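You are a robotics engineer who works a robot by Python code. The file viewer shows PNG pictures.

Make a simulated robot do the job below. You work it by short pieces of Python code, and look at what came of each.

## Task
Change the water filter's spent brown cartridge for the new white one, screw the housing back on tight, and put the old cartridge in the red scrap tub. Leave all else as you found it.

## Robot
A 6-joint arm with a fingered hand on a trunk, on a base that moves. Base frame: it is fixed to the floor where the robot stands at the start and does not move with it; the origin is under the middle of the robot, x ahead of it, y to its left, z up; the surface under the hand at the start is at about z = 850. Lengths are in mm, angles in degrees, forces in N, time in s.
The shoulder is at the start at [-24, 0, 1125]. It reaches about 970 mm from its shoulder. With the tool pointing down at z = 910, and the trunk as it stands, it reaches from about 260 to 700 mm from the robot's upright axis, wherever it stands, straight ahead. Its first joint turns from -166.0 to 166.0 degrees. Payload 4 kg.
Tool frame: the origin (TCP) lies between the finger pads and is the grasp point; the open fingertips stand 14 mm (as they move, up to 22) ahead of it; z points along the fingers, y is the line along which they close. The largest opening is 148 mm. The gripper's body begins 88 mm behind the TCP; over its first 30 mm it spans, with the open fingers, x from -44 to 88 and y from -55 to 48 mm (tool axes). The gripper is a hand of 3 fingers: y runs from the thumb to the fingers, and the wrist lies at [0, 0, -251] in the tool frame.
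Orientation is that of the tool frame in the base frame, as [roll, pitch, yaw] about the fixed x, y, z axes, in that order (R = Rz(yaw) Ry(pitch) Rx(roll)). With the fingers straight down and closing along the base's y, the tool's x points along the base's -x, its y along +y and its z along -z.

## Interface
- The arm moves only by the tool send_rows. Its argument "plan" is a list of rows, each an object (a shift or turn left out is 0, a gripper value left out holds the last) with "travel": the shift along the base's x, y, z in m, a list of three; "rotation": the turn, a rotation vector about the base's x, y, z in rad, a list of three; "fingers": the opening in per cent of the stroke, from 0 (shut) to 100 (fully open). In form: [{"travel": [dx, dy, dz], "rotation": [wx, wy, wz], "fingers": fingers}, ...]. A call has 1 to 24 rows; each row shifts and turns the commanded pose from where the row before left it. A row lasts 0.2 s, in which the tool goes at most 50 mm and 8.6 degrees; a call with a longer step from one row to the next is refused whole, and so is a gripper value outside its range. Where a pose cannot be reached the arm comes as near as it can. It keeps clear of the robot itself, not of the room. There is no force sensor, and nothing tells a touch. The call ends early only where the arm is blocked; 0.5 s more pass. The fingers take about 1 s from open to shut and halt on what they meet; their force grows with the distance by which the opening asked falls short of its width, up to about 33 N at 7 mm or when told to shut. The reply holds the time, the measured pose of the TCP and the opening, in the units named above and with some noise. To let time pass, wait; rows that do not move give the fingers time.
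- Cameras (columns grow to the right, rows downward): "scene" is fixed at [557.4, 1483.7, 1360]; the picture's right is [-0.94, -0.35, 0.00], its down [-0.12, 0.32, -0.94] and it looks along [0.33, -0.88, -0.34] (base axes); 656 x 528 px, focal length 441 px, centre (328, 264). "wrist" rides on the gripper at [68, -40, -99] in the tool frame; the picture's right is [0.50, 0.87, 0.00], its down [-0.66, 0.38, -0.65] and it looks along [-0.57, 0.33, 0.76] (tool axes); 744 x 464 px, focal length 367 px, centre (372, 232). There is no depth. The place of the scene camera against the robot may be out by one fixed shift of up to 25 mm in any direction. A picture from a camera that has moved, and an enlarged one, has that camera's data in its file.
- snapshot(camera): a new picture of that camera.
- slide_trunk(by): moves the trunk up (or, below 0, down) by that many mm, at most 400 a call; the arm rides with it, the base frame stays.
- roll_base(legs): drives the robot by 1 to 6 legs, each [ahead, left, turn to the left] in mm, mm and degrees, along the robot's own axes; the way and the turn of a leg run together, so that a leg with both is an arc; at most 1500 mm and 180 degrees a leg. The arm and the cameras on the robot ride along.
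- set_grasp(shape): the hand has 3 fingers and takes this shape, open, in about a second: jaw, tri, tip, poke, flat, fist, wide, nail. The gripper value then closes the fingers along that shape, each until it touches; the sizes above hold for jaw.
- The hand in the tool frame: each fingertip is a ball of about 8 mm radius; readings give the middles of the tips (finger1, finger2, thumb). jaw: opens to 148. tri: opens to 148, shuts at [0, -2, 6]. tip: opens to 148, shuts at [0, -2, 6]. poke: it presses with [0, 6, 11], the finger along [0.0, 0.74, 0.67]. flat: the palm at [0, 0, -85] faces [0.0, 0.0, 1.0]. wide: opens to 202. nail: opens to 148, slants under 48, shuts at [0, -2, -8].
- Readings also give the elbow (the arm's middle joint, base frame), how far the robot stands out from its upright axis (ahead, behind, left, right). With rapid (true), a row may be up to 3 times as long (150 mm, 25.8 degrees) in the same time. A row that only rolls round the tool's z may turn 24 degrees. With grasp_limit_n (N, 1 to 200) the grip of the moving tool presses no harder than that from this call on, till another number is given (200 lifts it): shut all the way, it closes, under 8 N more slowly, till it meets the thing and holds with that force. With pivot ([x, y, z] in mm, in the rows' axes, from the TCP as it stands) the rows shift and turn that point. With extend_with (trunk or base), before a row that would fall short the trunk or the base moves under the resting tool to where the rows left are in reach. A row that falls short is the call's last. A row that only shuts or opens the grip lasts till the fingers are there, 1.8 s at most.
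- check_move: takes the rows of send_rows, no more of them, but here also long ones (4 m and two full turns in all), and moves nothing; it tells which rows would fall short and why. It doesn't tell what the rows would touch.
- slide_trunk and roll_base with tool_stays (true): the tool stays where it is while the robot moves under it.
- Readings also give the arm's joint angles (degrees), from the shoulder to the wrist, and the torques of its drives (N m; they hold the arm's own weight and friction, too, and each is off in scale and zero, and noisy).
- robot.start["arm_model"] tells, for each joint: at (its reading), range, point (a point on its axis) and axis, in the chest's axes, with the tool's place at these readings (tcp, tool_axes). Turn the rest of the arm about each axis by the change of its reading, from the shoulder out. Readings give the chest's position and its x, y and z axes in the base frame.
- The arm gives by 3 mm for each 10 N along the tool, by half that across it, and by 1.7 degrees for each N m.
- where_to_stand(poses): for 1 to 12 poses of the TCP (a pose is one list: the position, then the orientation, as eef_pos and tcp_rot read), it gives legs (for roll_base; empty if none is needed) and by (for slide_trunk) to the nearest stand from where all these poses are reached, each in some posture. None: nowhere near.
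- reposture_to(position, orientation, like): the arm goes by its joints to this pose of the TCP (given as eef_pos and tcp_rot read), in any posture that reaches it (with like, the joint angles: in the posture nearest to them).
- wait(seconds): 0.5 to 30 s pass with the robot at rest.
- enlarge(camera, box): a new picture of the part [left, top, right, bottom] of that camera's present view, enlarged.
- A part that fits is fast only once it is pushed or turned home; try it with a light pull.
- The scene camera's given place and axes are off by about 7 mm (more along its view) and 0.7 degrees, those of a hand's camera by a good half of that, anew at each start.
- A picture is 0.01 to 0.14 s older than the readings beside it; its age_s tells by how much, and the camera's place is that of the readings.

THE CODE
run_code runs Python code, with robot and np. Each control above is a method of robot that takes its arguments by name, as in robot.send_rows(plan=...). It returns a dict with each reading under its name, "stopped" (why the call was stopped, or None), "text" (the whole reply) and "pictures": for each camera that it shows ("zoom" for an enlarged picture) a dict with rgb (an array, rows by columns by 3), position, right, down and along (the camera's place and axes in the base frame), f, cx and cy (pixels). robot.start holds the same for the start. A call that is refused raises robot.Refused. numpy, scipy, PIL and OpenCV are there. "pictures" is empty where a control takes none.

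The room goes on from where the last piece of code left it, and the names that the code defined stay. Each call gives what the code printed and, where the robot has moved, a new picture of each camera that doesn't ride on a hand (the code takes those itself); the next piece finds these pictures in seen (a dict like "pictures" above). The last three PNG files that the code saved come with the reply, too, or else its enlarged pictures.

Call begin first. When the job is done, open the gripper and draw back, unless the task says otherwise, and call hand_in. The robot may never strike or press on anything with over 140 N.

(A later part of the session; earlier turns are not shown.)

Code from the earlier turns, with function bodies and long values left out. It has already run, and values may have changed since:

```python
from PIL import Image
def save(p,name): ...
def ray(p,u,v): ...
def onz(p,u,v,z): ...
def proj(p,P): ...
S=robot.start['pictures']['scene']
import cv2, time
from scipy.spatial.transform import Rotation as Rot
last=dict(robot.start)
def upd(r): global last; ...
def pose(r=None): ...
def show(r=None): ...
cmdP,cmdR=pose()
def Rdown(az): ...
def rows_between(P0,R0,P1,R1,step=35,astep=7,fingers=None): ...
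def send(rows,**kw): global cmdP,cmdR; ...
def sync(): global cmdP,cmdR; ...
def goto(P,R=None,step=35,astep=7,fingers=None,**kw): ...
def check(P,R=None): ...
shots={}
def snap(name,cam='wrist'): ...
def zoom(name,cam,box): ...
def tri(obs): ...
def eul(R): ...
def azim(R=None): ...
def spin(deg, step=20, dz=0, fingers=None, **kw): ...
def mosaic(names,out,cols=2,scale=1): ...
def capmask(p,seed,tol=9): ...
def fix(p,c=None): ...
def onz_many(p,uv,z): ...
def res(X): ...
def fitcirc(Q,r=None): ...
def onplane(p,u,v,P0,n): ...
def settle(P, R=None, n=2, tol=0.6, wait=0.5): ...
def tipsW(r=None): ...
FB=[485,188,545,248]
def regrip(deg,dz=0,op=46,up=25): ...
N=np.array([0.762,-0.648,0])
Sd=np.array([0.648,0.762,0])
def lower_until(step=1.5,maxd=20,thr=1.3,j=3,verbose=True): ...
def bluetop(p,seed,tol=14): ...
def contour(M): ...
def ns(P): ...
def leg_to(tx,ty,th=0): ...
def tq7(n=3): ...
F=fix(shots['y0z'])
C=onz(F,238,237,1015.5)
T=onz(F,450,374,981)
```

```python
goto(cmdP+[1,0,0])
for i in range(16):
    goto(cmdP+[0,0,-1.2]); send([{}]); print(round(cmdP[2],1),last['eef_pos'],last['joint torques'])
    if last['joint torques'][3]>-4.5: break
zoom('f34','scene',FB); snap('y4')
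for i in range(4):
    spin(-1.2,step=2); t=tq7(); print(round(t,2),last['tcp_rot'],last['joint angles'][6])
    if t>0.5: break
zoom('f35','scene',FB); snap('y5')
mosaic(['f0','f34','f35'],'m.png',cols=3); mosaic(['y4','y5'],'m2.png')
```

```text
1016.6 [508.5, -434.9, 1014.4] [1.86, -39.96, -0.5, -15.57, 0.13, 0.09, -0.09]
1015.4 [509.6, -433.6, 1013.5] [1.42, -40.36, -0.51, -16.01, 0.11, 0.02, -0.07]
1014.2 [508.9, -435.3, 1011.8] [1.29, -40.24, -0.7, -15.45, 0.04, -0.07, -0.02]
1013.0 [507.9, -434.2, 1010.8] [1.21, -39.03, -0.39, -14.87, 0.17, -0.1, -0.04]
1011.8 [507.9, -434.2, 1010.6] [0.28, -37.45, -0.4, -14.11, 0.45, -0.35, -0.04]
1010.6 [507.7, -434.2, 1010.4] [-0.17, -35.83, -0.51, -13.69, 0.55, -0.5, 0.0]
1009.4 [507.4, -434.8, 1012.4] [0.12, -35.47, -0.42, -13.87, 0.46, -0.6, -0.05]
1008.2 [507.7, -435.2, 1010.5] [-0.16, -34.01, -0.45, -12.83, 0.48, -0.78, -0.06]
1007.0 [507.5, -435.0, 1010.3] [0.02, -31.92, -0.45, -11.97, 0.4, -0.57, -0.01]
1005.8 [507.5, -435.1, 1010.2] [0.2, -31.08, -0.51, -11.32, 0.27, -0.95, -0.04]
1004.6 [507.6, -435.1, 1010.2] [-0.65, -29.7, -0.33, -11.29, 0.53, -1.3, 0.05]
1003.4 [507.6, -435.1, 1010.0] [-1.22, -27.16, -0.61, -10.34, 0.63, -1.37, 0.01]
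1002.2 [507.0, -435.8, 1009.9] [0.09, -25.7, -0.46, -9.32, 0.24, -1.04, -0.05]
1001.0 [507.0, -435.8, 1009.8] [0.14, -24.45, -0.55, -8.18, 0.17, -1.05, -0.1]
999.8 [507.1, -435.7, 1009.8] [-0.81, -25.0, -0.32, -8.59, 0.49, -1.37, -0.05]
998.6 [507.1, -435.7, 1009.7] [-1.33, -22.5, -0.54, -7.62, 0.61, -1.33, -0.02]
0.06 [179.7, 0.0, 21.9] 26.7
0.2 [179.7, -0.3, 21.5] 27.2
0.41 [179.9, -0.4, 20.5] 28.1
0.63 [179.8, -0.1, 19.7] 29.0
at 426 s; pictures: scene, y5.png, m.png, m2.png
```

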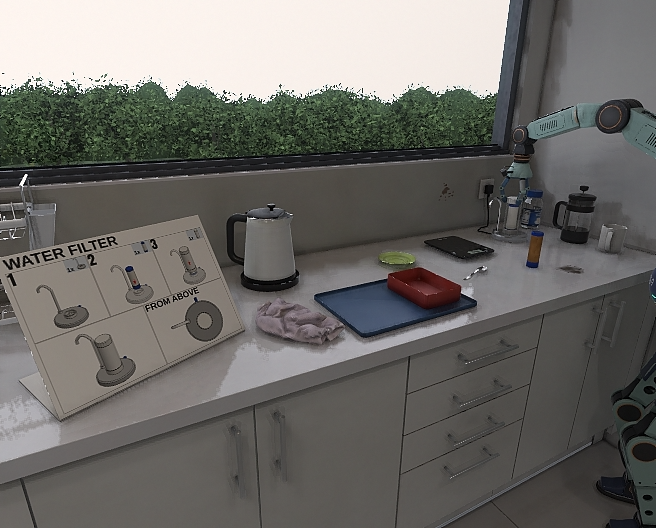

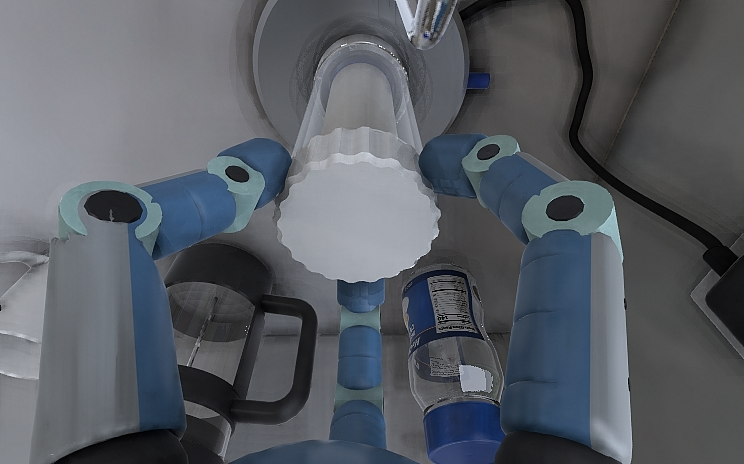

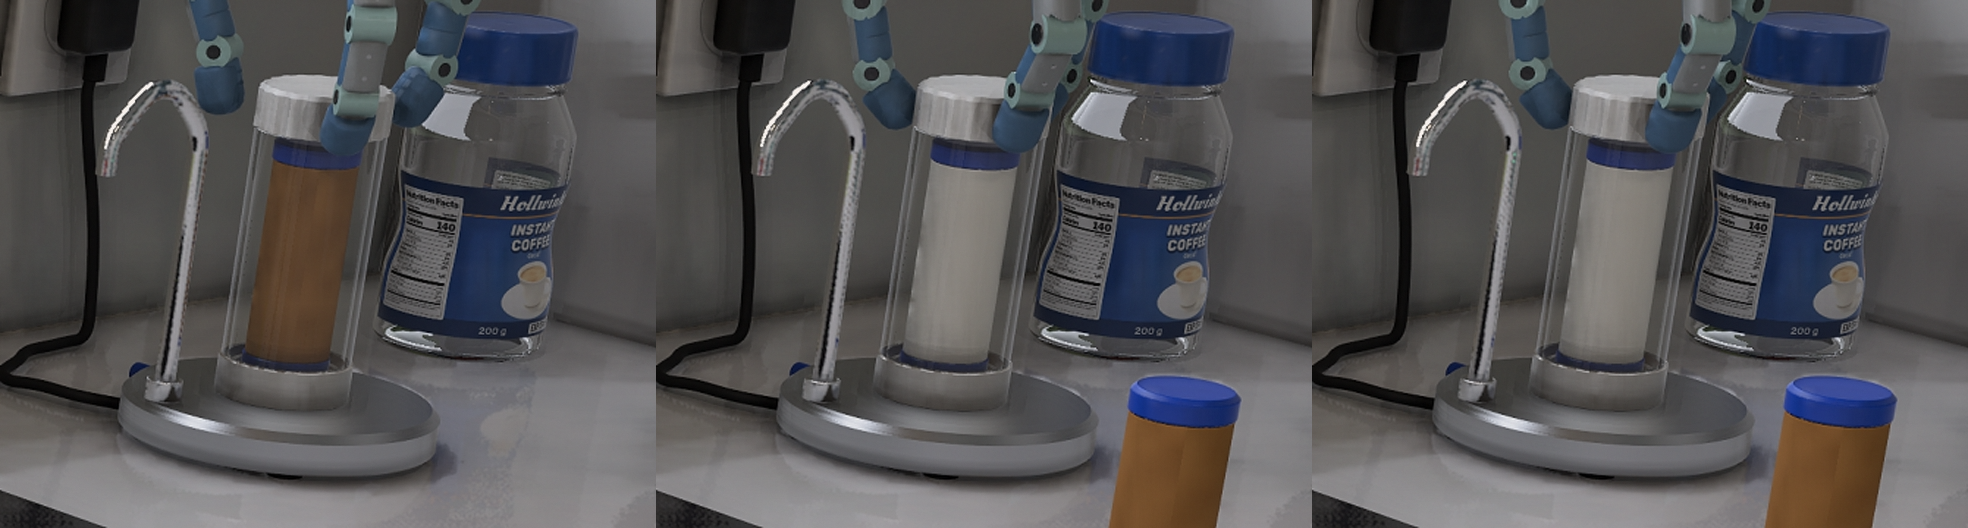

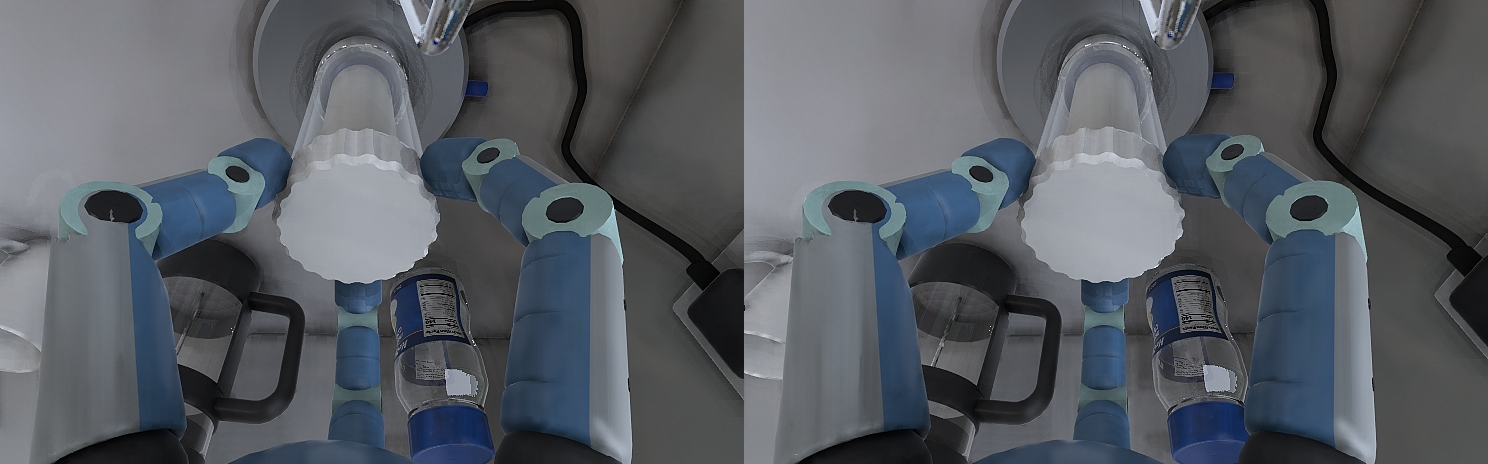

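```python
send([{'fingers':46}]); send([{},{}]); show()
goto(cmdP+[0,0,40],step=8); goto(cmdP+[0,0,45],step=15); show()
zoom('f36','scene',FB)
spin(33-azim())
goto([430,-100,1085],Rdown(33),step=25,fingers=42)
goto([430,-100,1025],step=15); send([{},{}]); show(); print(cmdP); snap('p0')
spin(60); send([{},{}]); snap('p1'); spin(-60)
mosaic(['p0','p1'],'m.png'); mosaic(['f0','f36'],'m2.png')
```

```text
t 428.5 pos [507.2, -434.9, 1002.3] rot [179.9, 0.1, 18.4] w 67.5 q [40.1, 54.8, 0.0, 52.2, 2.5, 70.1, 30.4] tq [0.84, -25.18, -0.28, -7.62, 0.05, -0.01, -0.04] stop None
t 431.1 pos [507.3, -435.1, 1089.4] rot [179.9, 0.1, 18.4] w 67.5 q [40.4, 51.5, 0.0, 44.4, 2.4, 81.1, 30.6] tq [0.54, -24.22, -0.35, -7.82, 0.04, 0.06, -0.03] stop None
t 437.8 pos [431.9, -101.6, 1030.3] rot [-180.0, 0.1, 122.9] w 61.8 q [12.8, 19.1, 0.0, 112.4, 1.1, 44.7, -46.9] tq [-0.16, -15.44, -0.53, -6.14, -0.03, -0.01, -0.04] stop None
[ 430. -100. 1025.]
at 440 s; pictures: scene, p1.png, m.png, m2.png
```

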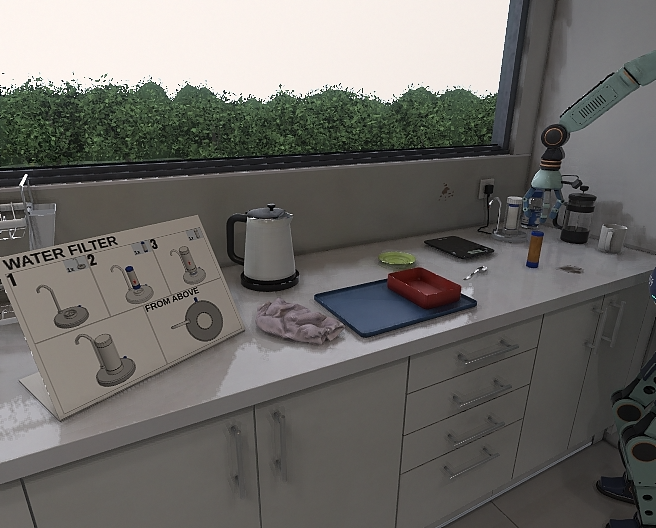

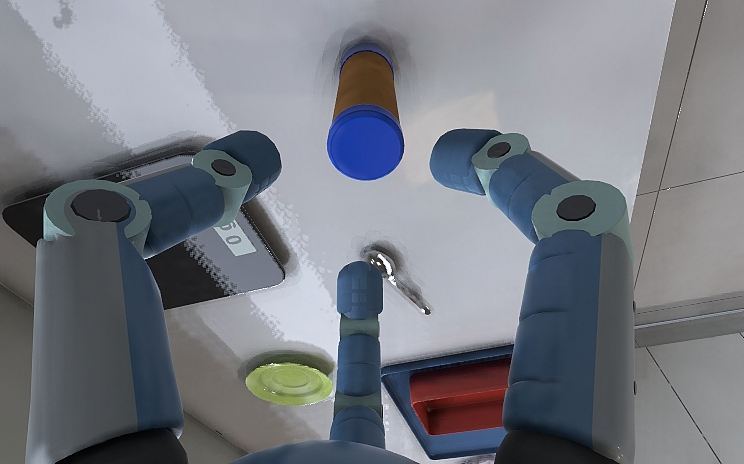

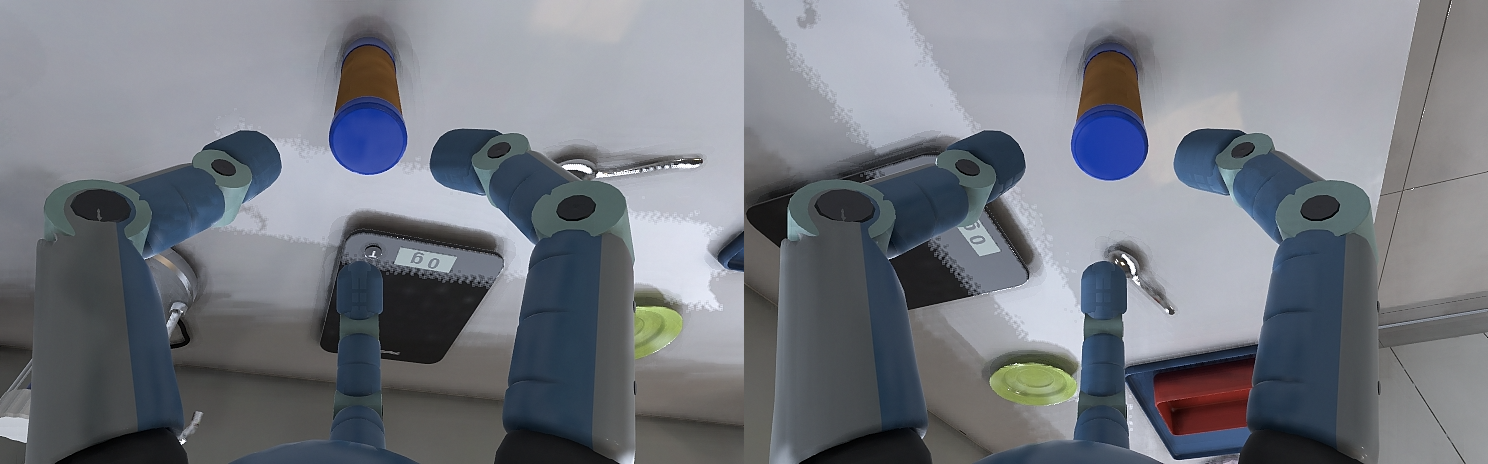

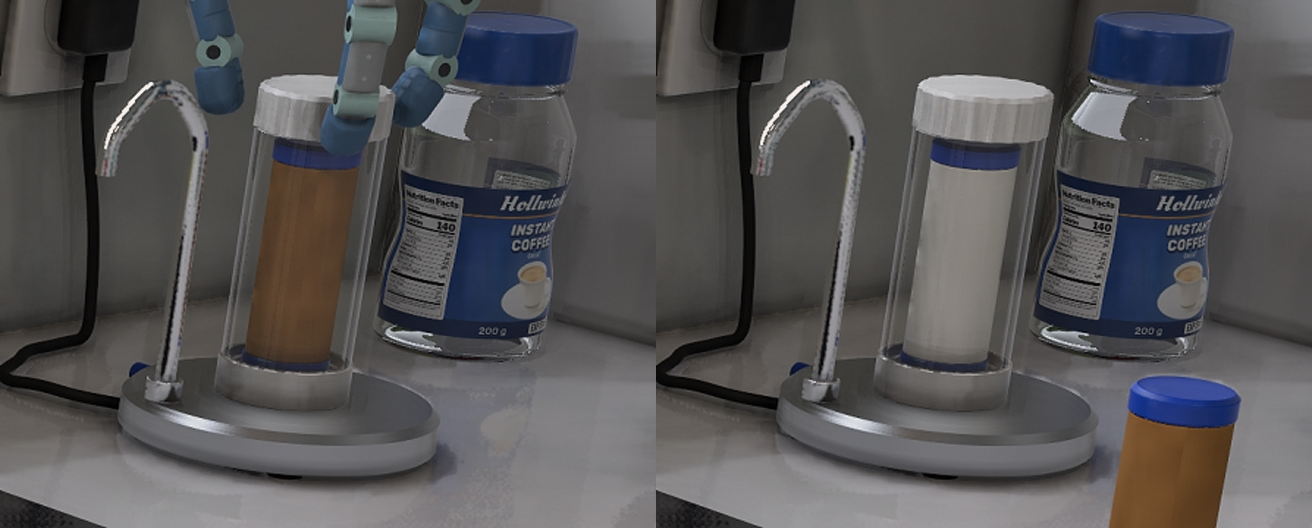

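```python
P,e=tri([(fix(shots['p0']),368,142),(fix(shots['p1']),366,148)]); print(P,e)
print(onz(fix(shots['p0']),368,142,969),onz(fix(shots['p1']),366,148,969))
P=(onz(fix(shots['p0']),368,142,969)+onz(fix(shots['p1']),366,148,969))/2
print(settle([P[0],P[1],1025]))
goto(cmdP+[0,0,-62],step=10); print(settle([P[0],P[1],962])); show(); snap('p2')
send([{'fingers':30}]); 
send([{'fingers':0}],grasp_limit_n=5); send([{},{},{}]); show()
send([{'fingers':0},{},{},{}],grasp_limit_n=24); show(); print(last['fingertips']); snap('p3')
goto(cmdP+[0,0,20],step=5); show(); snap('p4')
mosaic(['p2','p3','p4'],'m.png')
```

```text
[431.60328992 -98.71441699 970.58815214] [array([0. , 0.1]), array([ 0. , -0.1])]
[432.25772781 -99.08029628 969.        ] [432.37226324 -98.25770395 969.        ]
[ 1.51499553 -1.33566678 -0.86666667]
[ 0.78166219  1.89766655 -0.73333333]
t 448.5 pos [432.4, -97.5, 961.4] rot [-179.9, 0.2, 123.2] w 61.8 q [12.2, 26.5, 0.0, 114.4, 1.3, 35.1, -46.9] tq [0.29, -17.53, -0.27, -4.95, -0.02, 0.02, -0.08] stop None
t 451.6 pos [432.2, -97.8, 961.5] rot [-179.9, 0.2, 123.2] w 31.6 q [12.3, 26.5, 0.0, 114.4, 1.4, 35.2, -46.9] tq [0.03, -17.3, -0.33, -5.33, 0.0, -0.1, -0.03] stop None
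t 452.5 pos [432.3, -97.8, 961.2] rot [-179.9, 0.2, 123.2] w 32.1 q [12.3, 26.5, 0.0, 114.4, 1.4, 35.1, -46.9] tq [-0.25, -17.34, -0.29, -5.47, -0.01, -0.04, -0.01] stop None
[[21.4, 11.6, 5.6], [-19.5, 10.2, 4.9], [0.5, -24.4, 6.0]]
t 453.9 pos [434.8, -99.1, 981.4] rot [-179.9, 0.2, 123.2] w 32.1 q [12.3, 24.3, 0.0, 113.8, 1.3, 37.9, -46.8] tq [-0.31, -17.0, -0.47, -6.05, -0.04, 0.07, 0.0] stop None
at 454 s; pictures: scene, p3.png, p4.png, m.png
```

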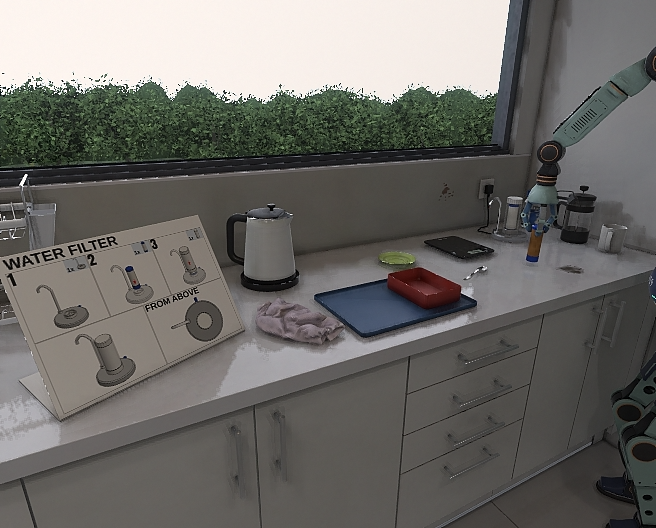

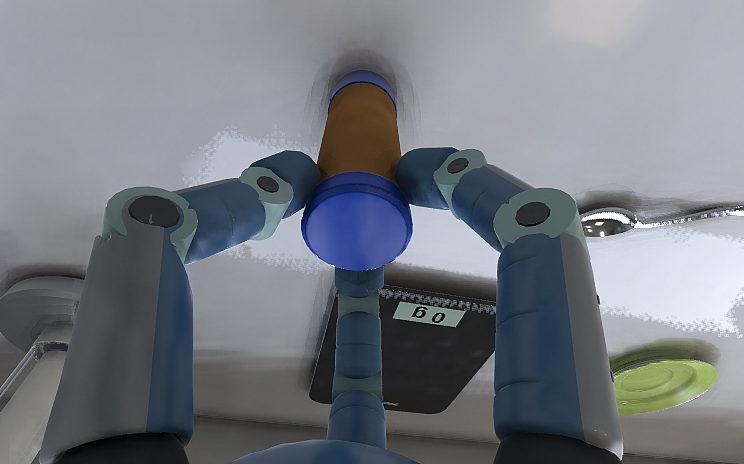

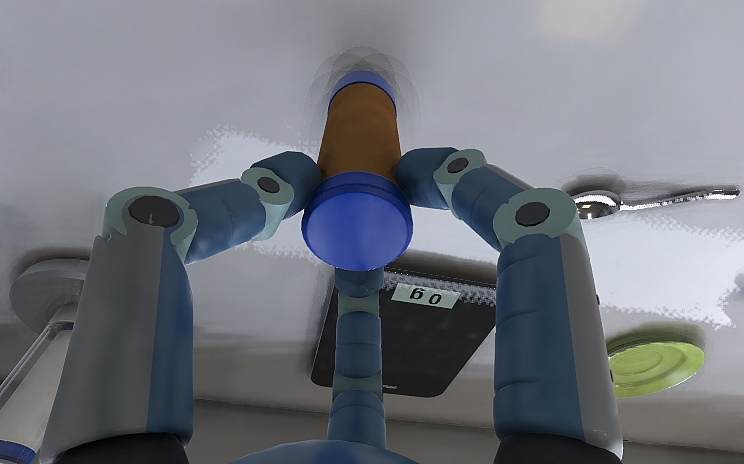

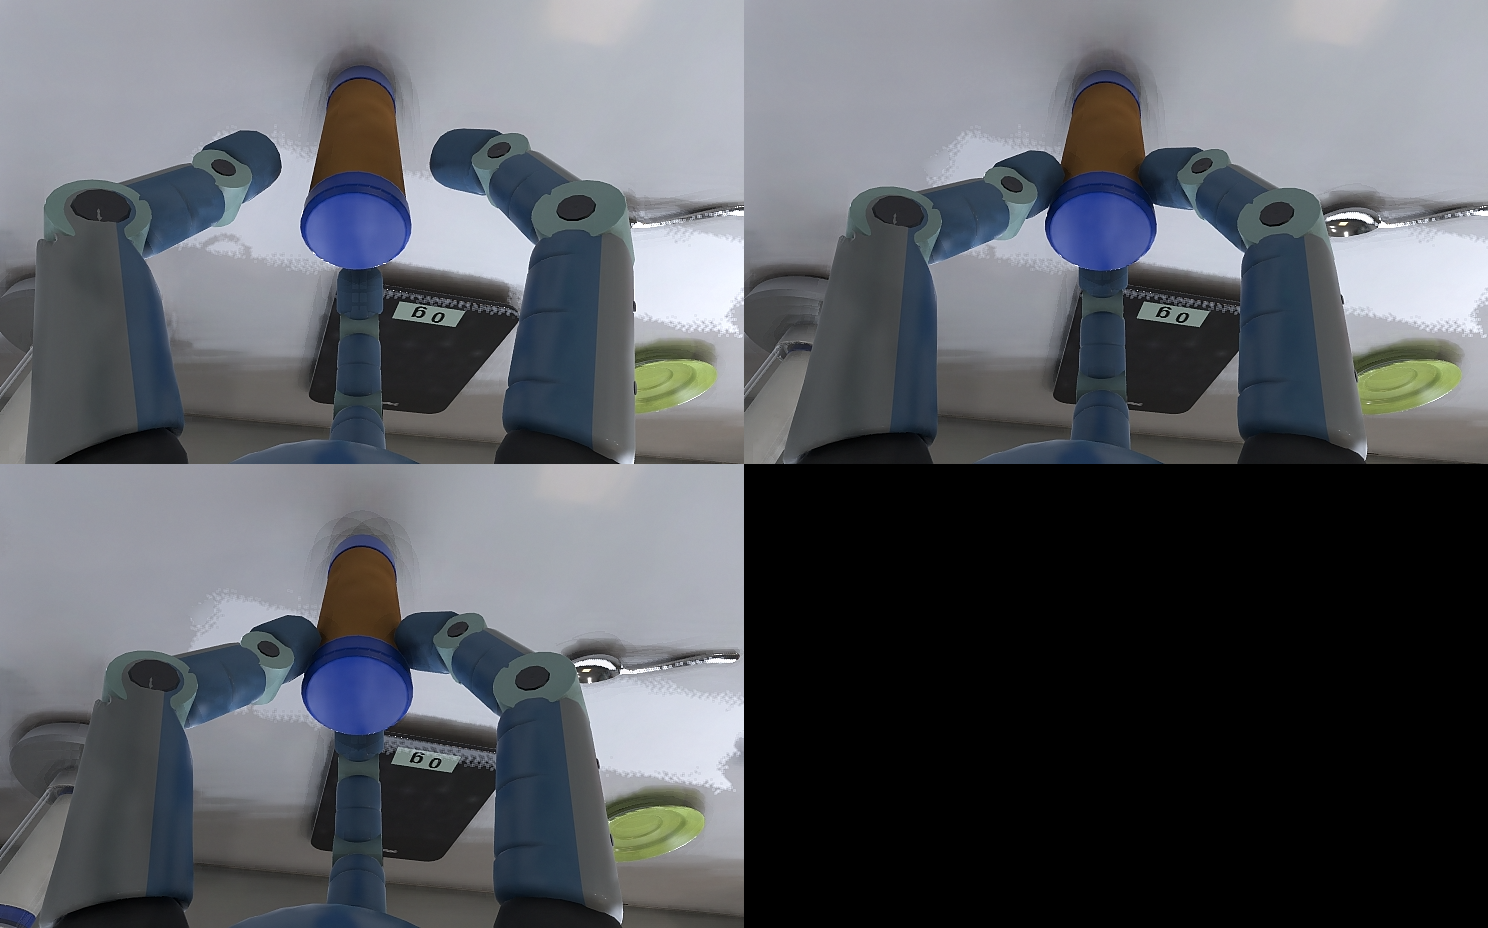

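```python
goto([cmdP[0],cmdP[1],1150],step=20); show()
r=upd(robot.roll_base(legs=[[-25,70,0],[206,406,0]])); sync(); show(); print(last['robot x, y, heading'])
TC=366*N+697*Sd; print(TC)
goto([TC[0]-75*N[0],TC[1]-75*N[1],1130],Rdown(20),step=20); send([{},{}]); show()
snap('b0')
```

```text
t 456.2 pos [435.3, -97.1, 1155.8] rot [-179.9, 0.2, 123.2] w 32.1 q [12.3, 10.0, 0.0, 102.1, 0.9, 64.0, -46.3] tq [-0.73, -14.26, -0.25, -7.92, -0.01, 0.01, -0.08] stop None
t 461.3 pos [614.5, 376.3, 1155.7] rot [-179.9, 0.2, 123.2] w 31.8 q [12.4, 10.0, 0.0, 102.1, 0.9, 64.0, -46.3] tq [0.04, -14.73, -0.46, -7.49, 0.05, -0.02, -0.07] stop None
[177.9, 476.0, -0.4]
[730.548 293.946   0.   ]
t 463.1 pos [674.4, 345.4, 1129.8] rot [179.8, -0.2, 110.2] w 31.8 q [14.7, 20.8, 0.0, 90.7, 1.4, 64.6, -35.8] tq [-0.15, -18.34, -0.62, -7.75, -0.03, -0.01, -0.02] stop None
at 463 s; pictures: scene, b0.png
```

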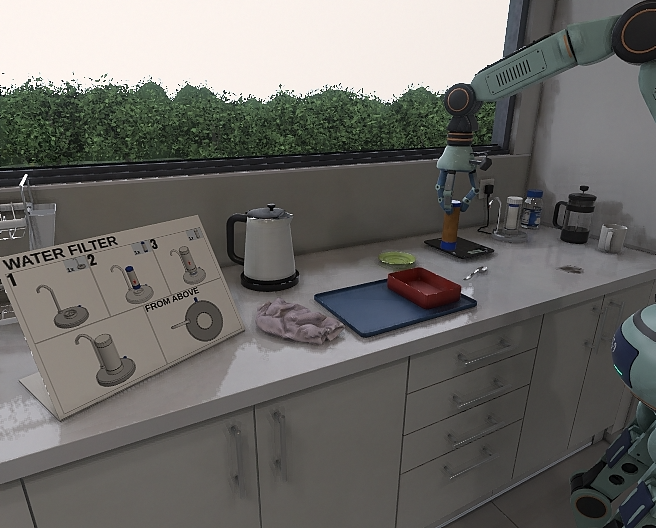

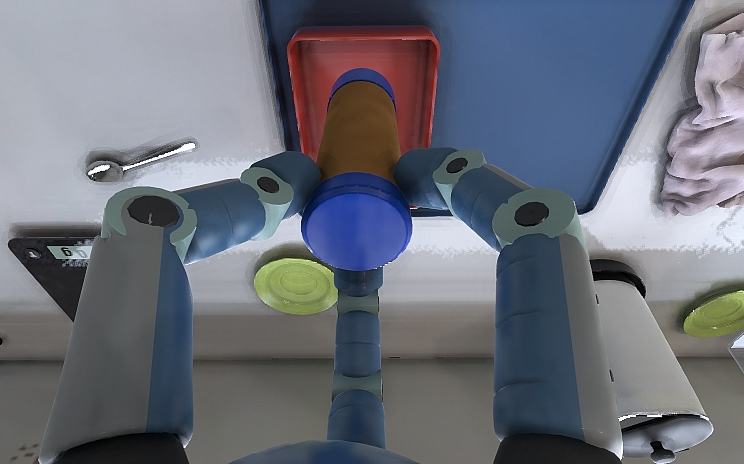

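```python
F=fix(shots['b0'])
for n,(u,v) in dict(nearL=(295,38),nearR=(433,38),sideL=(289,60),sideR=(439,60),sideL2=(301,150),sideR2=(431,140),far=(418,207)).items():
    P=onz(F,u,v,898); print(n,P.round(),ns(P))
th=np.radians(60)
Rt=Rot.from_rotvec(-th*Sd/np.linalg.norm(Sd)).as_matrix()@Rdown(-100.4)
print('tool z',Rt[:,2].round(2),'cam dir up?',(Rt@np.array([68,-40,0])).round())
spin(-100.4-azim()); show()
Pf=324*N+697*Sd+[0,0,927]
print(check(Pf+[0,0,130],Rt)); print(check(Pf,Rt))
```

```text
nearL [633. 306. 898.] (284, 644)
nearR [705. 394. 898.] (282, 758)
sideL [642. 290. 898.] (301, 636)
sideR [723. 389. 898.] (299, 765)
sideL2 [707. 236. 898.] (386, 638)
sideR2 [781. 343. 898.] (373, 767)
far [841. 286. 898.] (456, 763)
tool z [ 0.66 -0.56 -0.5 ] cam dir up? [59. 40. 34.]
t 465.0 pos [672.7, 343.8, 1130.1] rot [179.9, 0.1, -10.2] w 31.8 q [14.6, 20.7, 0.0, 90.7, 1.0, 64.8, 84.9] tq [0.0, -18.28, -0.37, -8.19, 0.02, -0.01, 0.0] stop None
would fall short: row 1 (row 1: joint 6 at its end (1 is at the shoulder); short by 25.0 mm and 18.0 degrees; another posture of the arm reaches the last pose; with extend_with the robot looks for a place from which the rows are in reach)
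fingertips at the last pose, as now bent (base frame): [[712.0, 311.0, 1075.0], [686.0, 309.0, 1045.0], [711.0, 338.0, 1045.0]]
would fall short: row 1 (row 1: joint 6 at its end (1 is at the shoulder); short by 87.0 mm and 25.0 degrees; another posture of the arm reaches the last pose; with extend_with the robot looks for a place from which the rows are in reach)
fingertips at the last pose, as now bent (base frame): [[712.0, 311.0, 945.0], [686.0, 309.0, 915.0], [711.0, 338.0, 915.0]]
at 465 s; pictures: scene
```

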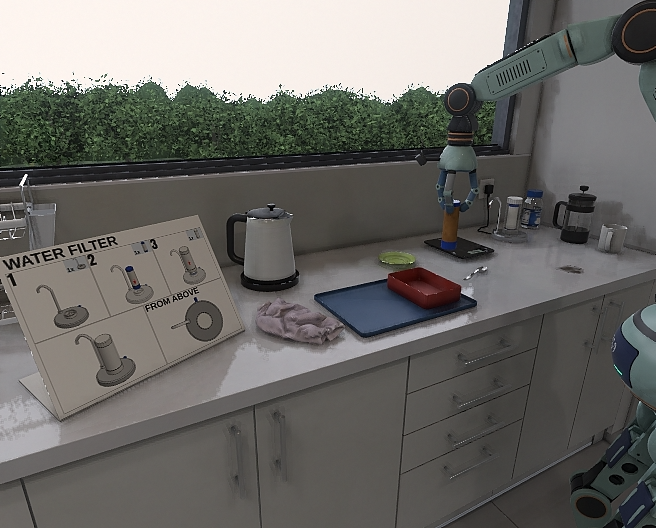

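```python
spin(240); show()
Rt=Rot.from_rotvec(-th*Sd/np.linalg.norm(Sd)).as_matrix()@Rdown(139.6)
print((Rt@np.array([68,-40,0])).round(),Rt[:,1].round(2))
Pf=327*N+700*Sd+[0,0,927]
rows=rows_between(cmdP,cmdR,Pf+[0,0,110],Rt,20,5)+rows_between(Pf+[0,0,110],Rt,Pf,Rt,15,5)
print(len(rows),robot.check_move(plan=rows)['text'])
```

```text
t 467.9 pos [674.9, 345.0, 1130.2] rot [179.8, -0.2, -130.4] w 31.8 q [14.5, 21.0, 0.0, 90.3, 0.8, 65.3, -154.7] tq [-0.01, -18.38, -0.57, -7.57, -0.09, -0.11, -0.04] stop None
[-29. -65.  35.] [-0.38  0.32 -0.87]
21 every row is in reach
fingertips at the last pose, as now bent (base frame): [[689.0, 307.0, 913.0], [715.0, 337.0, 915.0], [716.0, 312.0, 944.0]]
at 468 s; pictures: scene
```

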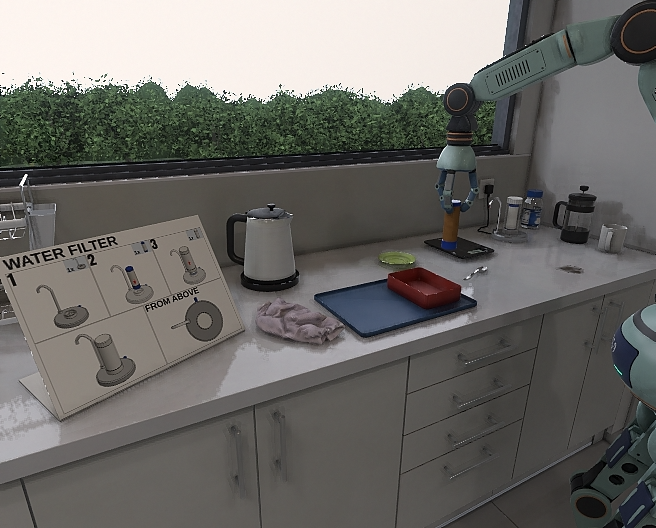

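```python
goto(Pf+[0,0,80],Rt,step=15,astep=4); send([{},{}]); show(); print(last['fingertips'])
snap('b1'); zoom('t2','scene',[375,205,505,325])
```

```text
t 472.7 pos [702.7, 321.9, 1006.2] rot [-120.1, 0.0, -130.5] w 31.8 q [1.3, 30.3, 0.0, 130.9, -133.8, 48.8, -12.4] tq [-0.4, -17.51, -0.42, -4.48, -0.24, 1.27, -0.08] stop None
[[21.4, 11.6, 5.6], [-19.4, 9.9, 4.6], [0.2, -22.8, 5.0]]
at 473 s; pictures: scene, b1.png, t2.png
```

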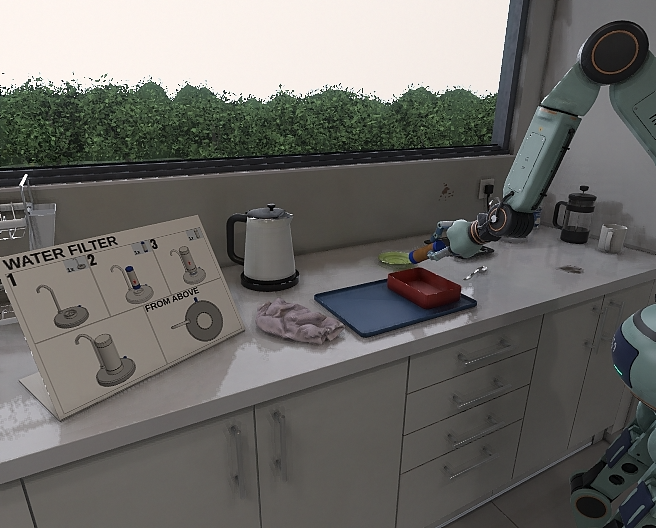

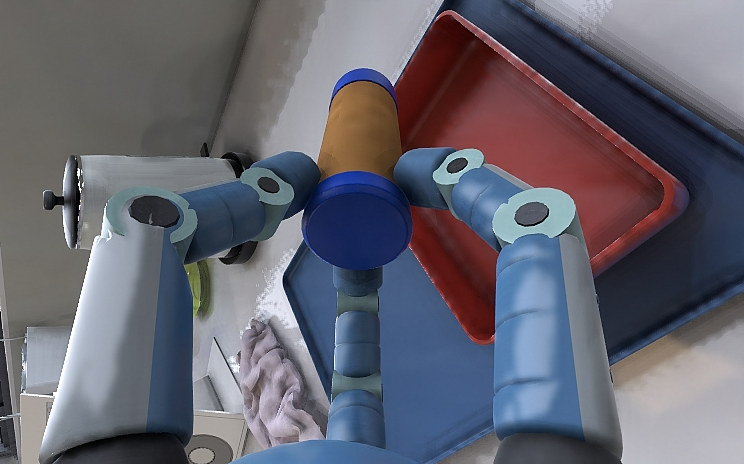

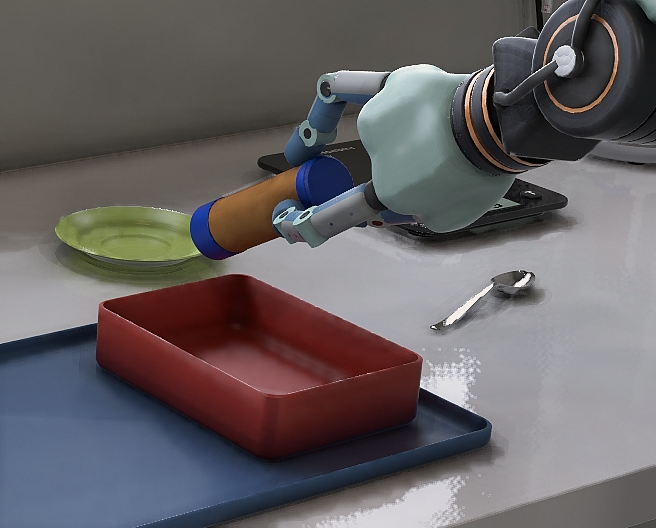

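```python
F=fix(shots['b1'])
for n,(u,v) in dict(far=(446,10),near=(690,195),near2=(482,346),farwall=(410,62),nearwall=(630,252)).items():
    P=onz(F,u,v,898); print(n,P.round(),ns(P))
goto(cmdP+[0,0,-62],step=10); send([{},{}]); show()
snap('b2'); zoom('t3','scene',[375,215,505,325])
```

```text
far [764. 191. 898.] (458, 641)
near [627. 300. 898.] (283, 635)
near2 [706. 395. 898.] (282, 759)
farwall [791. 219. 898.] (461, 679)
nearwall [643. 327. 898.] (278, 666)
t 475.5 pos [700.6, 323.3, 945.6] rot [-120.1, 0.0, -130.5] w 31.8 q [1.2, 40.5, 0.0, 129.1, -138.3, 54.9, -5.0] tq [-0.34, -18.82, -0.49, -3.2, -0.11, 1.29, -0.09] stop None
at 475 s; pictures: scene, b2.png, t3.png
```

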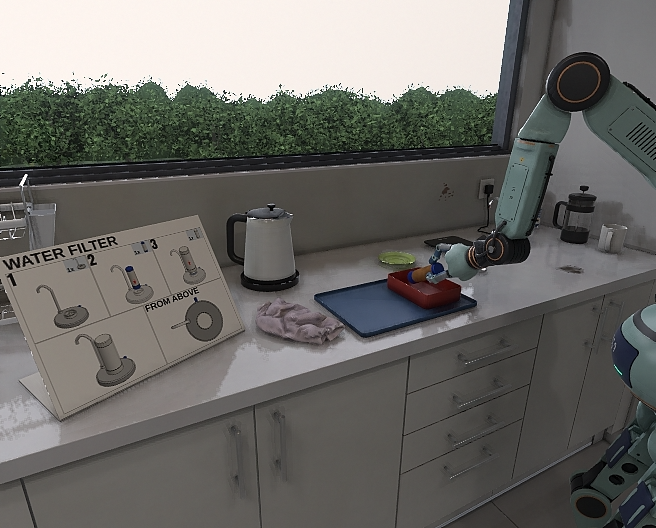

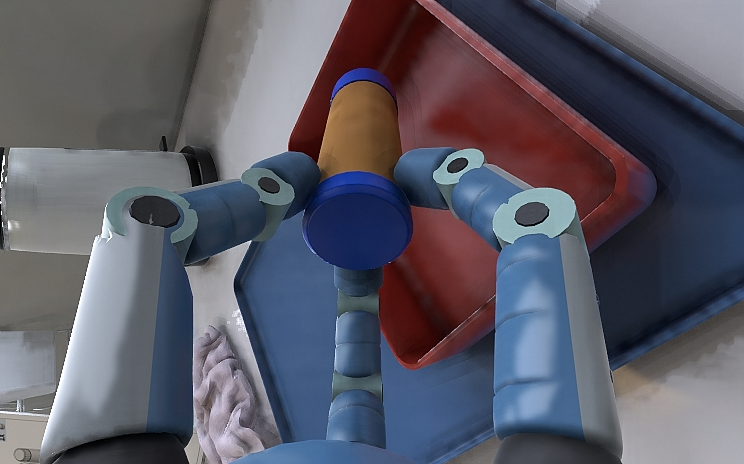

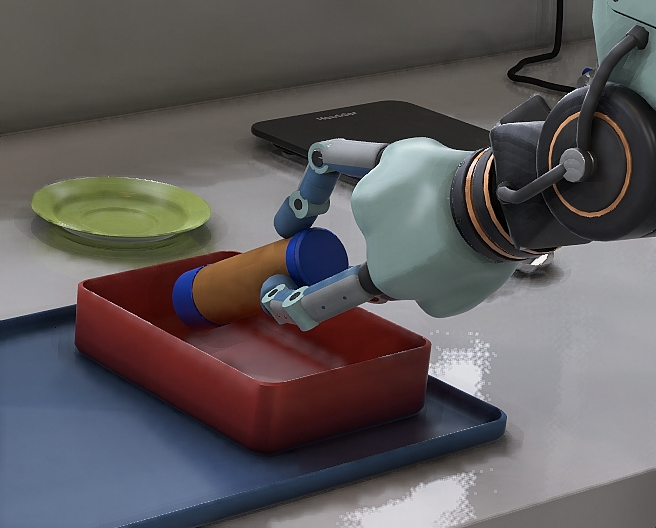

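```python
goto(cmdP+[3*N[0],3*N[1],-10],step=4); send([{}]); show(); q0=last['joint torques']
for i in range(7):
    goto(cmdP+[0,0,-2]); send([{}]); t=last['joint torques']; print(round(cmdP[2],1),last['eef_pos'],t,last['fingertips'])
    if abs(t[5]-q0[5])>0.2 or abs(t[3]-q0[3])>0.7: break
snap('b3'); zoom('t4','scene',[375,225,495,325])
```

```text
t 477.3 pos [704.2, 319.8, 934.7] rot [-120.1, 0.0, -130.5] w 31.8 q [1.6, 42.3, 0.0, 128.1, -139.1, 55.4, -4.4] tq [-0.29, -19.18, -0.38, -3.12, -0.1, 1.31, -0.07] stop None
933.0 [704.2, 320.7, 931.0] [-0.1, -19.49, -0.49, -2.87, -0.07, 1.3, -0.08] [[21.4, 11.6, 5.6], [-18.8, 10.8, 4.5], [0.2, -22.8, 5.0]]
931.0 [704.2, 321.7, 931.1] [-0.32, -18.89, -0.5, -2.68, -0.1, 1.15, -0.07] [[21.4, 11.6, 5.6], [-18.8, 10.8, 4.5], [0.2, -22.8, 5.0]]
929.0 [704.1, 321.9, 929.5] [-0.13, -18.51, -0.38, -2.66, -0.1, 0.88, -0.09] [[21.4, 11.6, 5.6], [-18.8, 10.8, 4.5], [0.2, -22.8, 5.0]]
at 481 s; pictures: scene, b3.png, t4.png
```

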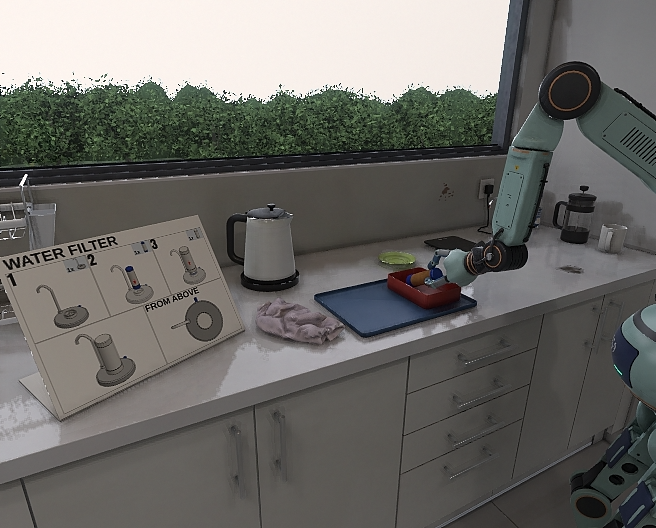

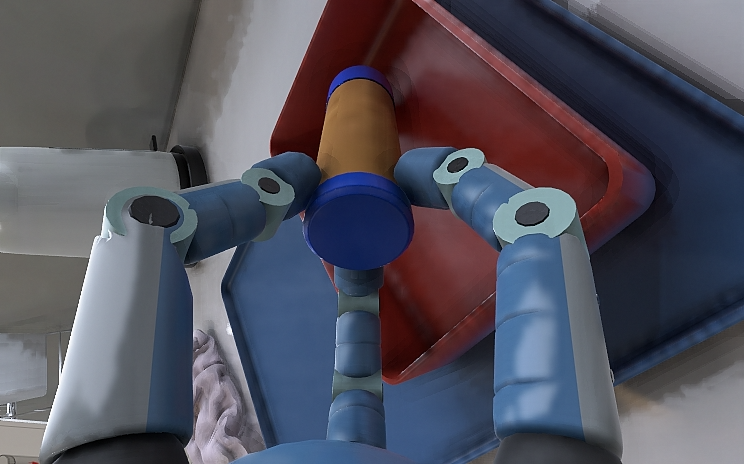

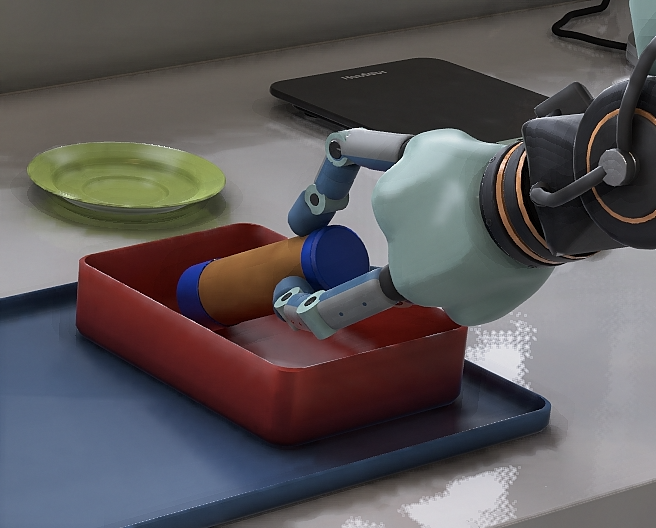

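```python
for f in (21,24,27,30,33,36,40):
    send([{'fingers':f},{}]); print(f,last['width'],last['joint torques'])
send([{},{},{}])
snap('b4'); zoom('t5','scene',[375,225,495,325])
```

```text
21 31.9 [-0.08, -19.19, -0.55, -2.85, -0.07, 1.03, -0.09]
24 36.5 [-0.5, -18.6, -0.34, -2.42, -0.02, 1.09, -0.07]
27 40.1 [-0.43, -18.96, -0.33, -2.52, -0.03, 1.1, -0.07]
30 44.3 [-0.51, -18.2, -0.4, -2.51, -0.07, 0.91, -0.08]
33 48.2 [-0.38, -18.44, -0.36, -2.47, -0.06, 0.94, -0.07]
36 52.5 [-0.09, -18.4, -0.58, -2.35, -0.04, 0.91, -0.06]
40 58.2 [-0.54, -18.38, -0.58, -2.53, -0.07, 0.88, -0.07]
at 489 s; pictures: scene, b4.png, t5.png
```

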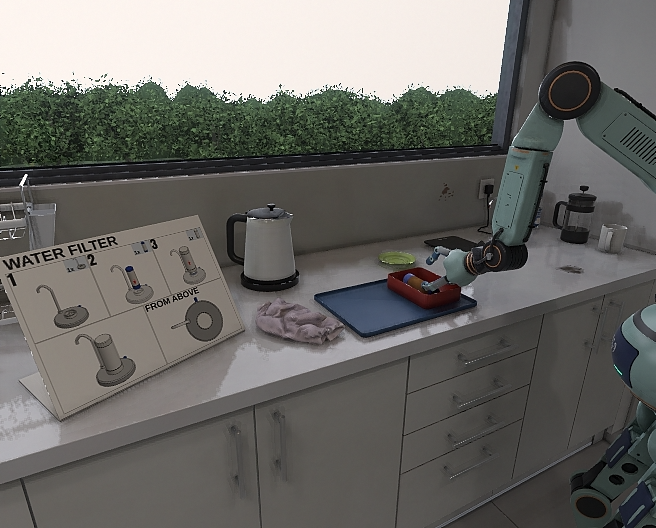

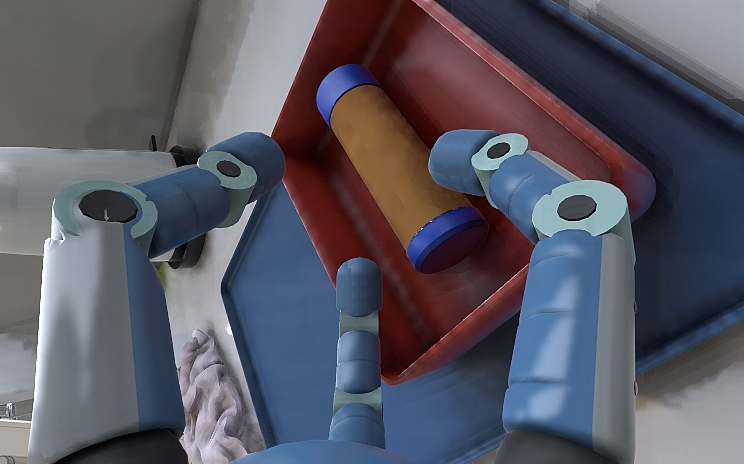

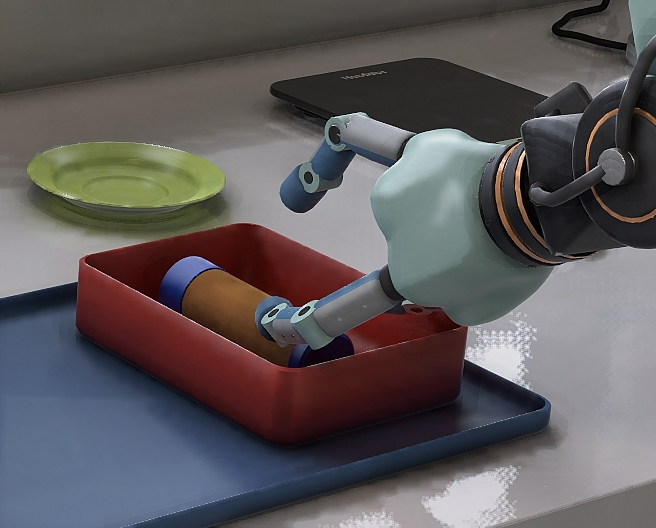

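```python
goto(cmdP+[0,0,80],step=12); show()
goto([640,380,1160],Rdown(139.6),step=18,astep=4); show()
spin(20-azim(),fingers=100); upd(robot.wait(seconds=3)); show()
snap('b5')
zoom('fin1','scene',[460,170,580,266]); zoom('fin2','scene',[300,230,500,350])
E=snap('fin','scene')
d=np.abs(cv2.GaussianBlur(E['rgb'].astype(np.float32),(0,0),1)-cv2.GaussianBlur(S['rgb'].astype(np.float32),(0,0),1)).max(2)
Image.fromarray(np.hstack([E['rgb'],np.repeat(np.clip(d*5,0,255).astype(np.uint8)[...,None],3,2)])).save('diff.png')
mosaic(['fin1','fin2'],'m.png'); save(shots['b5'],'b5b.png')
```

```text
t 490.4 pos [705.7, 320.5, 1008.3] rot [-120.0, -0.1, -130.4] w 58.2 q [1.6, 30.4, 0.0, 130.4, -133.9, 48.6, -12.7] tq [-0.24, -16.29, -0.27, -4.07, -0.18, 0.98, 0.0] stop None
t 494.0 pos [638.2, 381.8, 1158.5] rot [-179.8, 0.0, -130.3] w 58.1 q [11.2, 13.1, 0.0, 97.2, 0.7, 65.7, -151.5] tq [-0.29, -14.55, -0.52, -7.78, -0.01, 0.01, -0.08] stop None
t 498.8 pos [639.9, 382.2, 1158.6] rot [179.8, -0.3, 110.0] w 147.1 q [11.3, 13.2, 0.0, 97.0, 1.2, 65.9, -32.2] tq [-0.18, -14.98, -0.56, -7.49, 0.04, 0.03, -0.07] stop None
at 499 s; pictures: scene, diff.png, m.png, b5b.png
```

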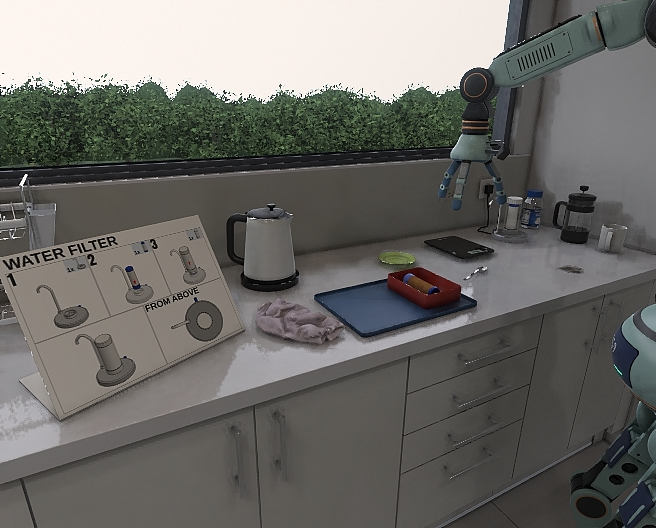

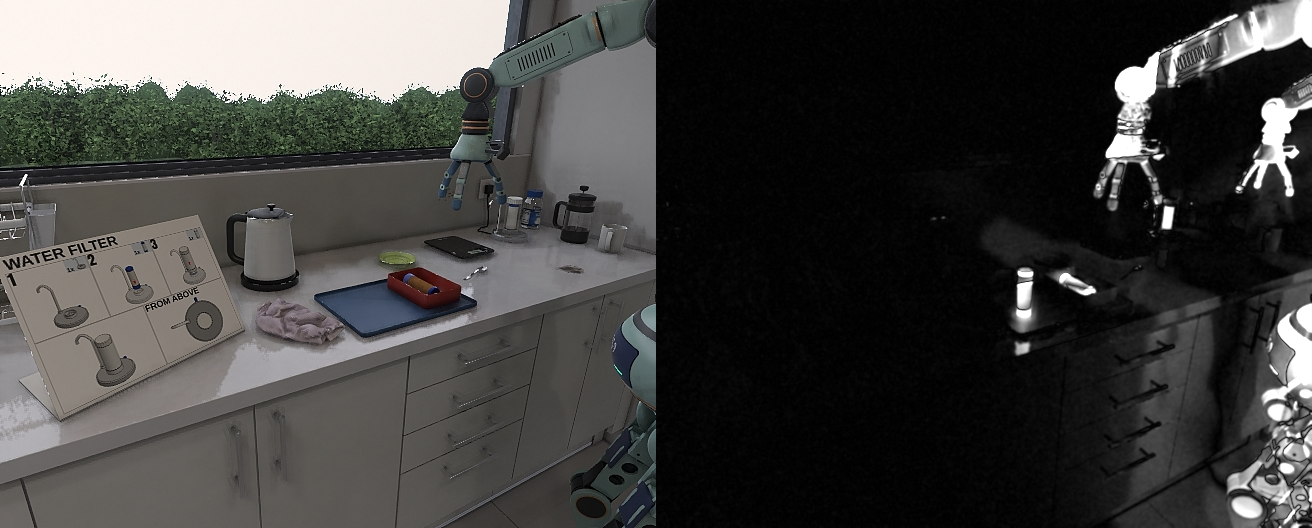

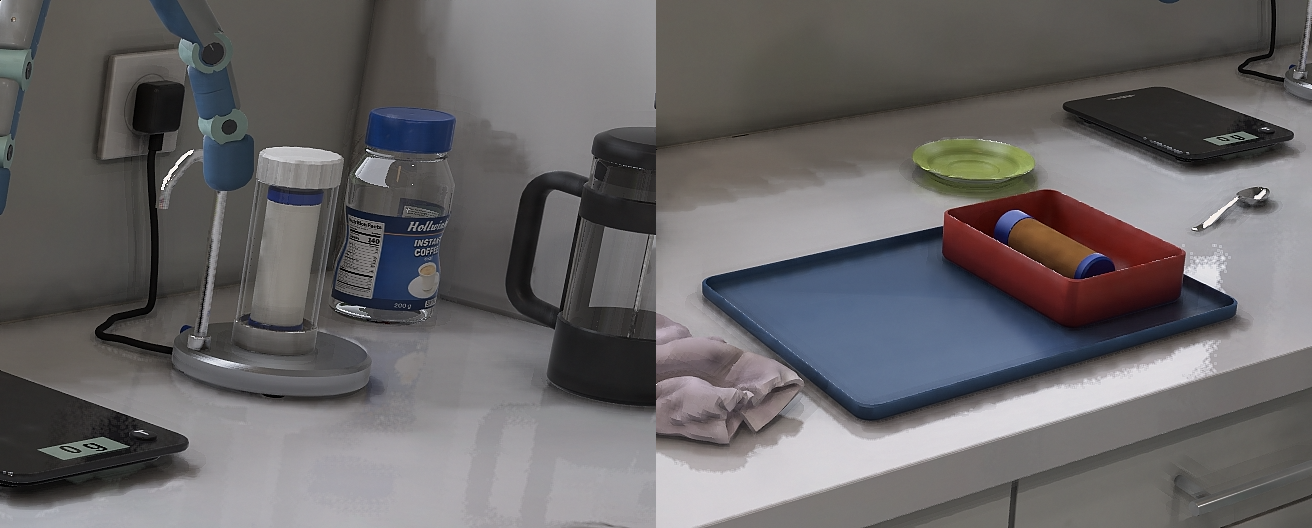

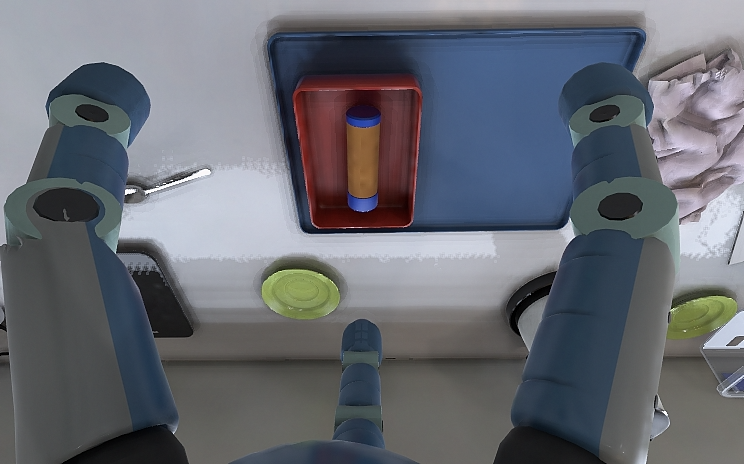

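Request:
hand_in()

```text
Handed in.
```

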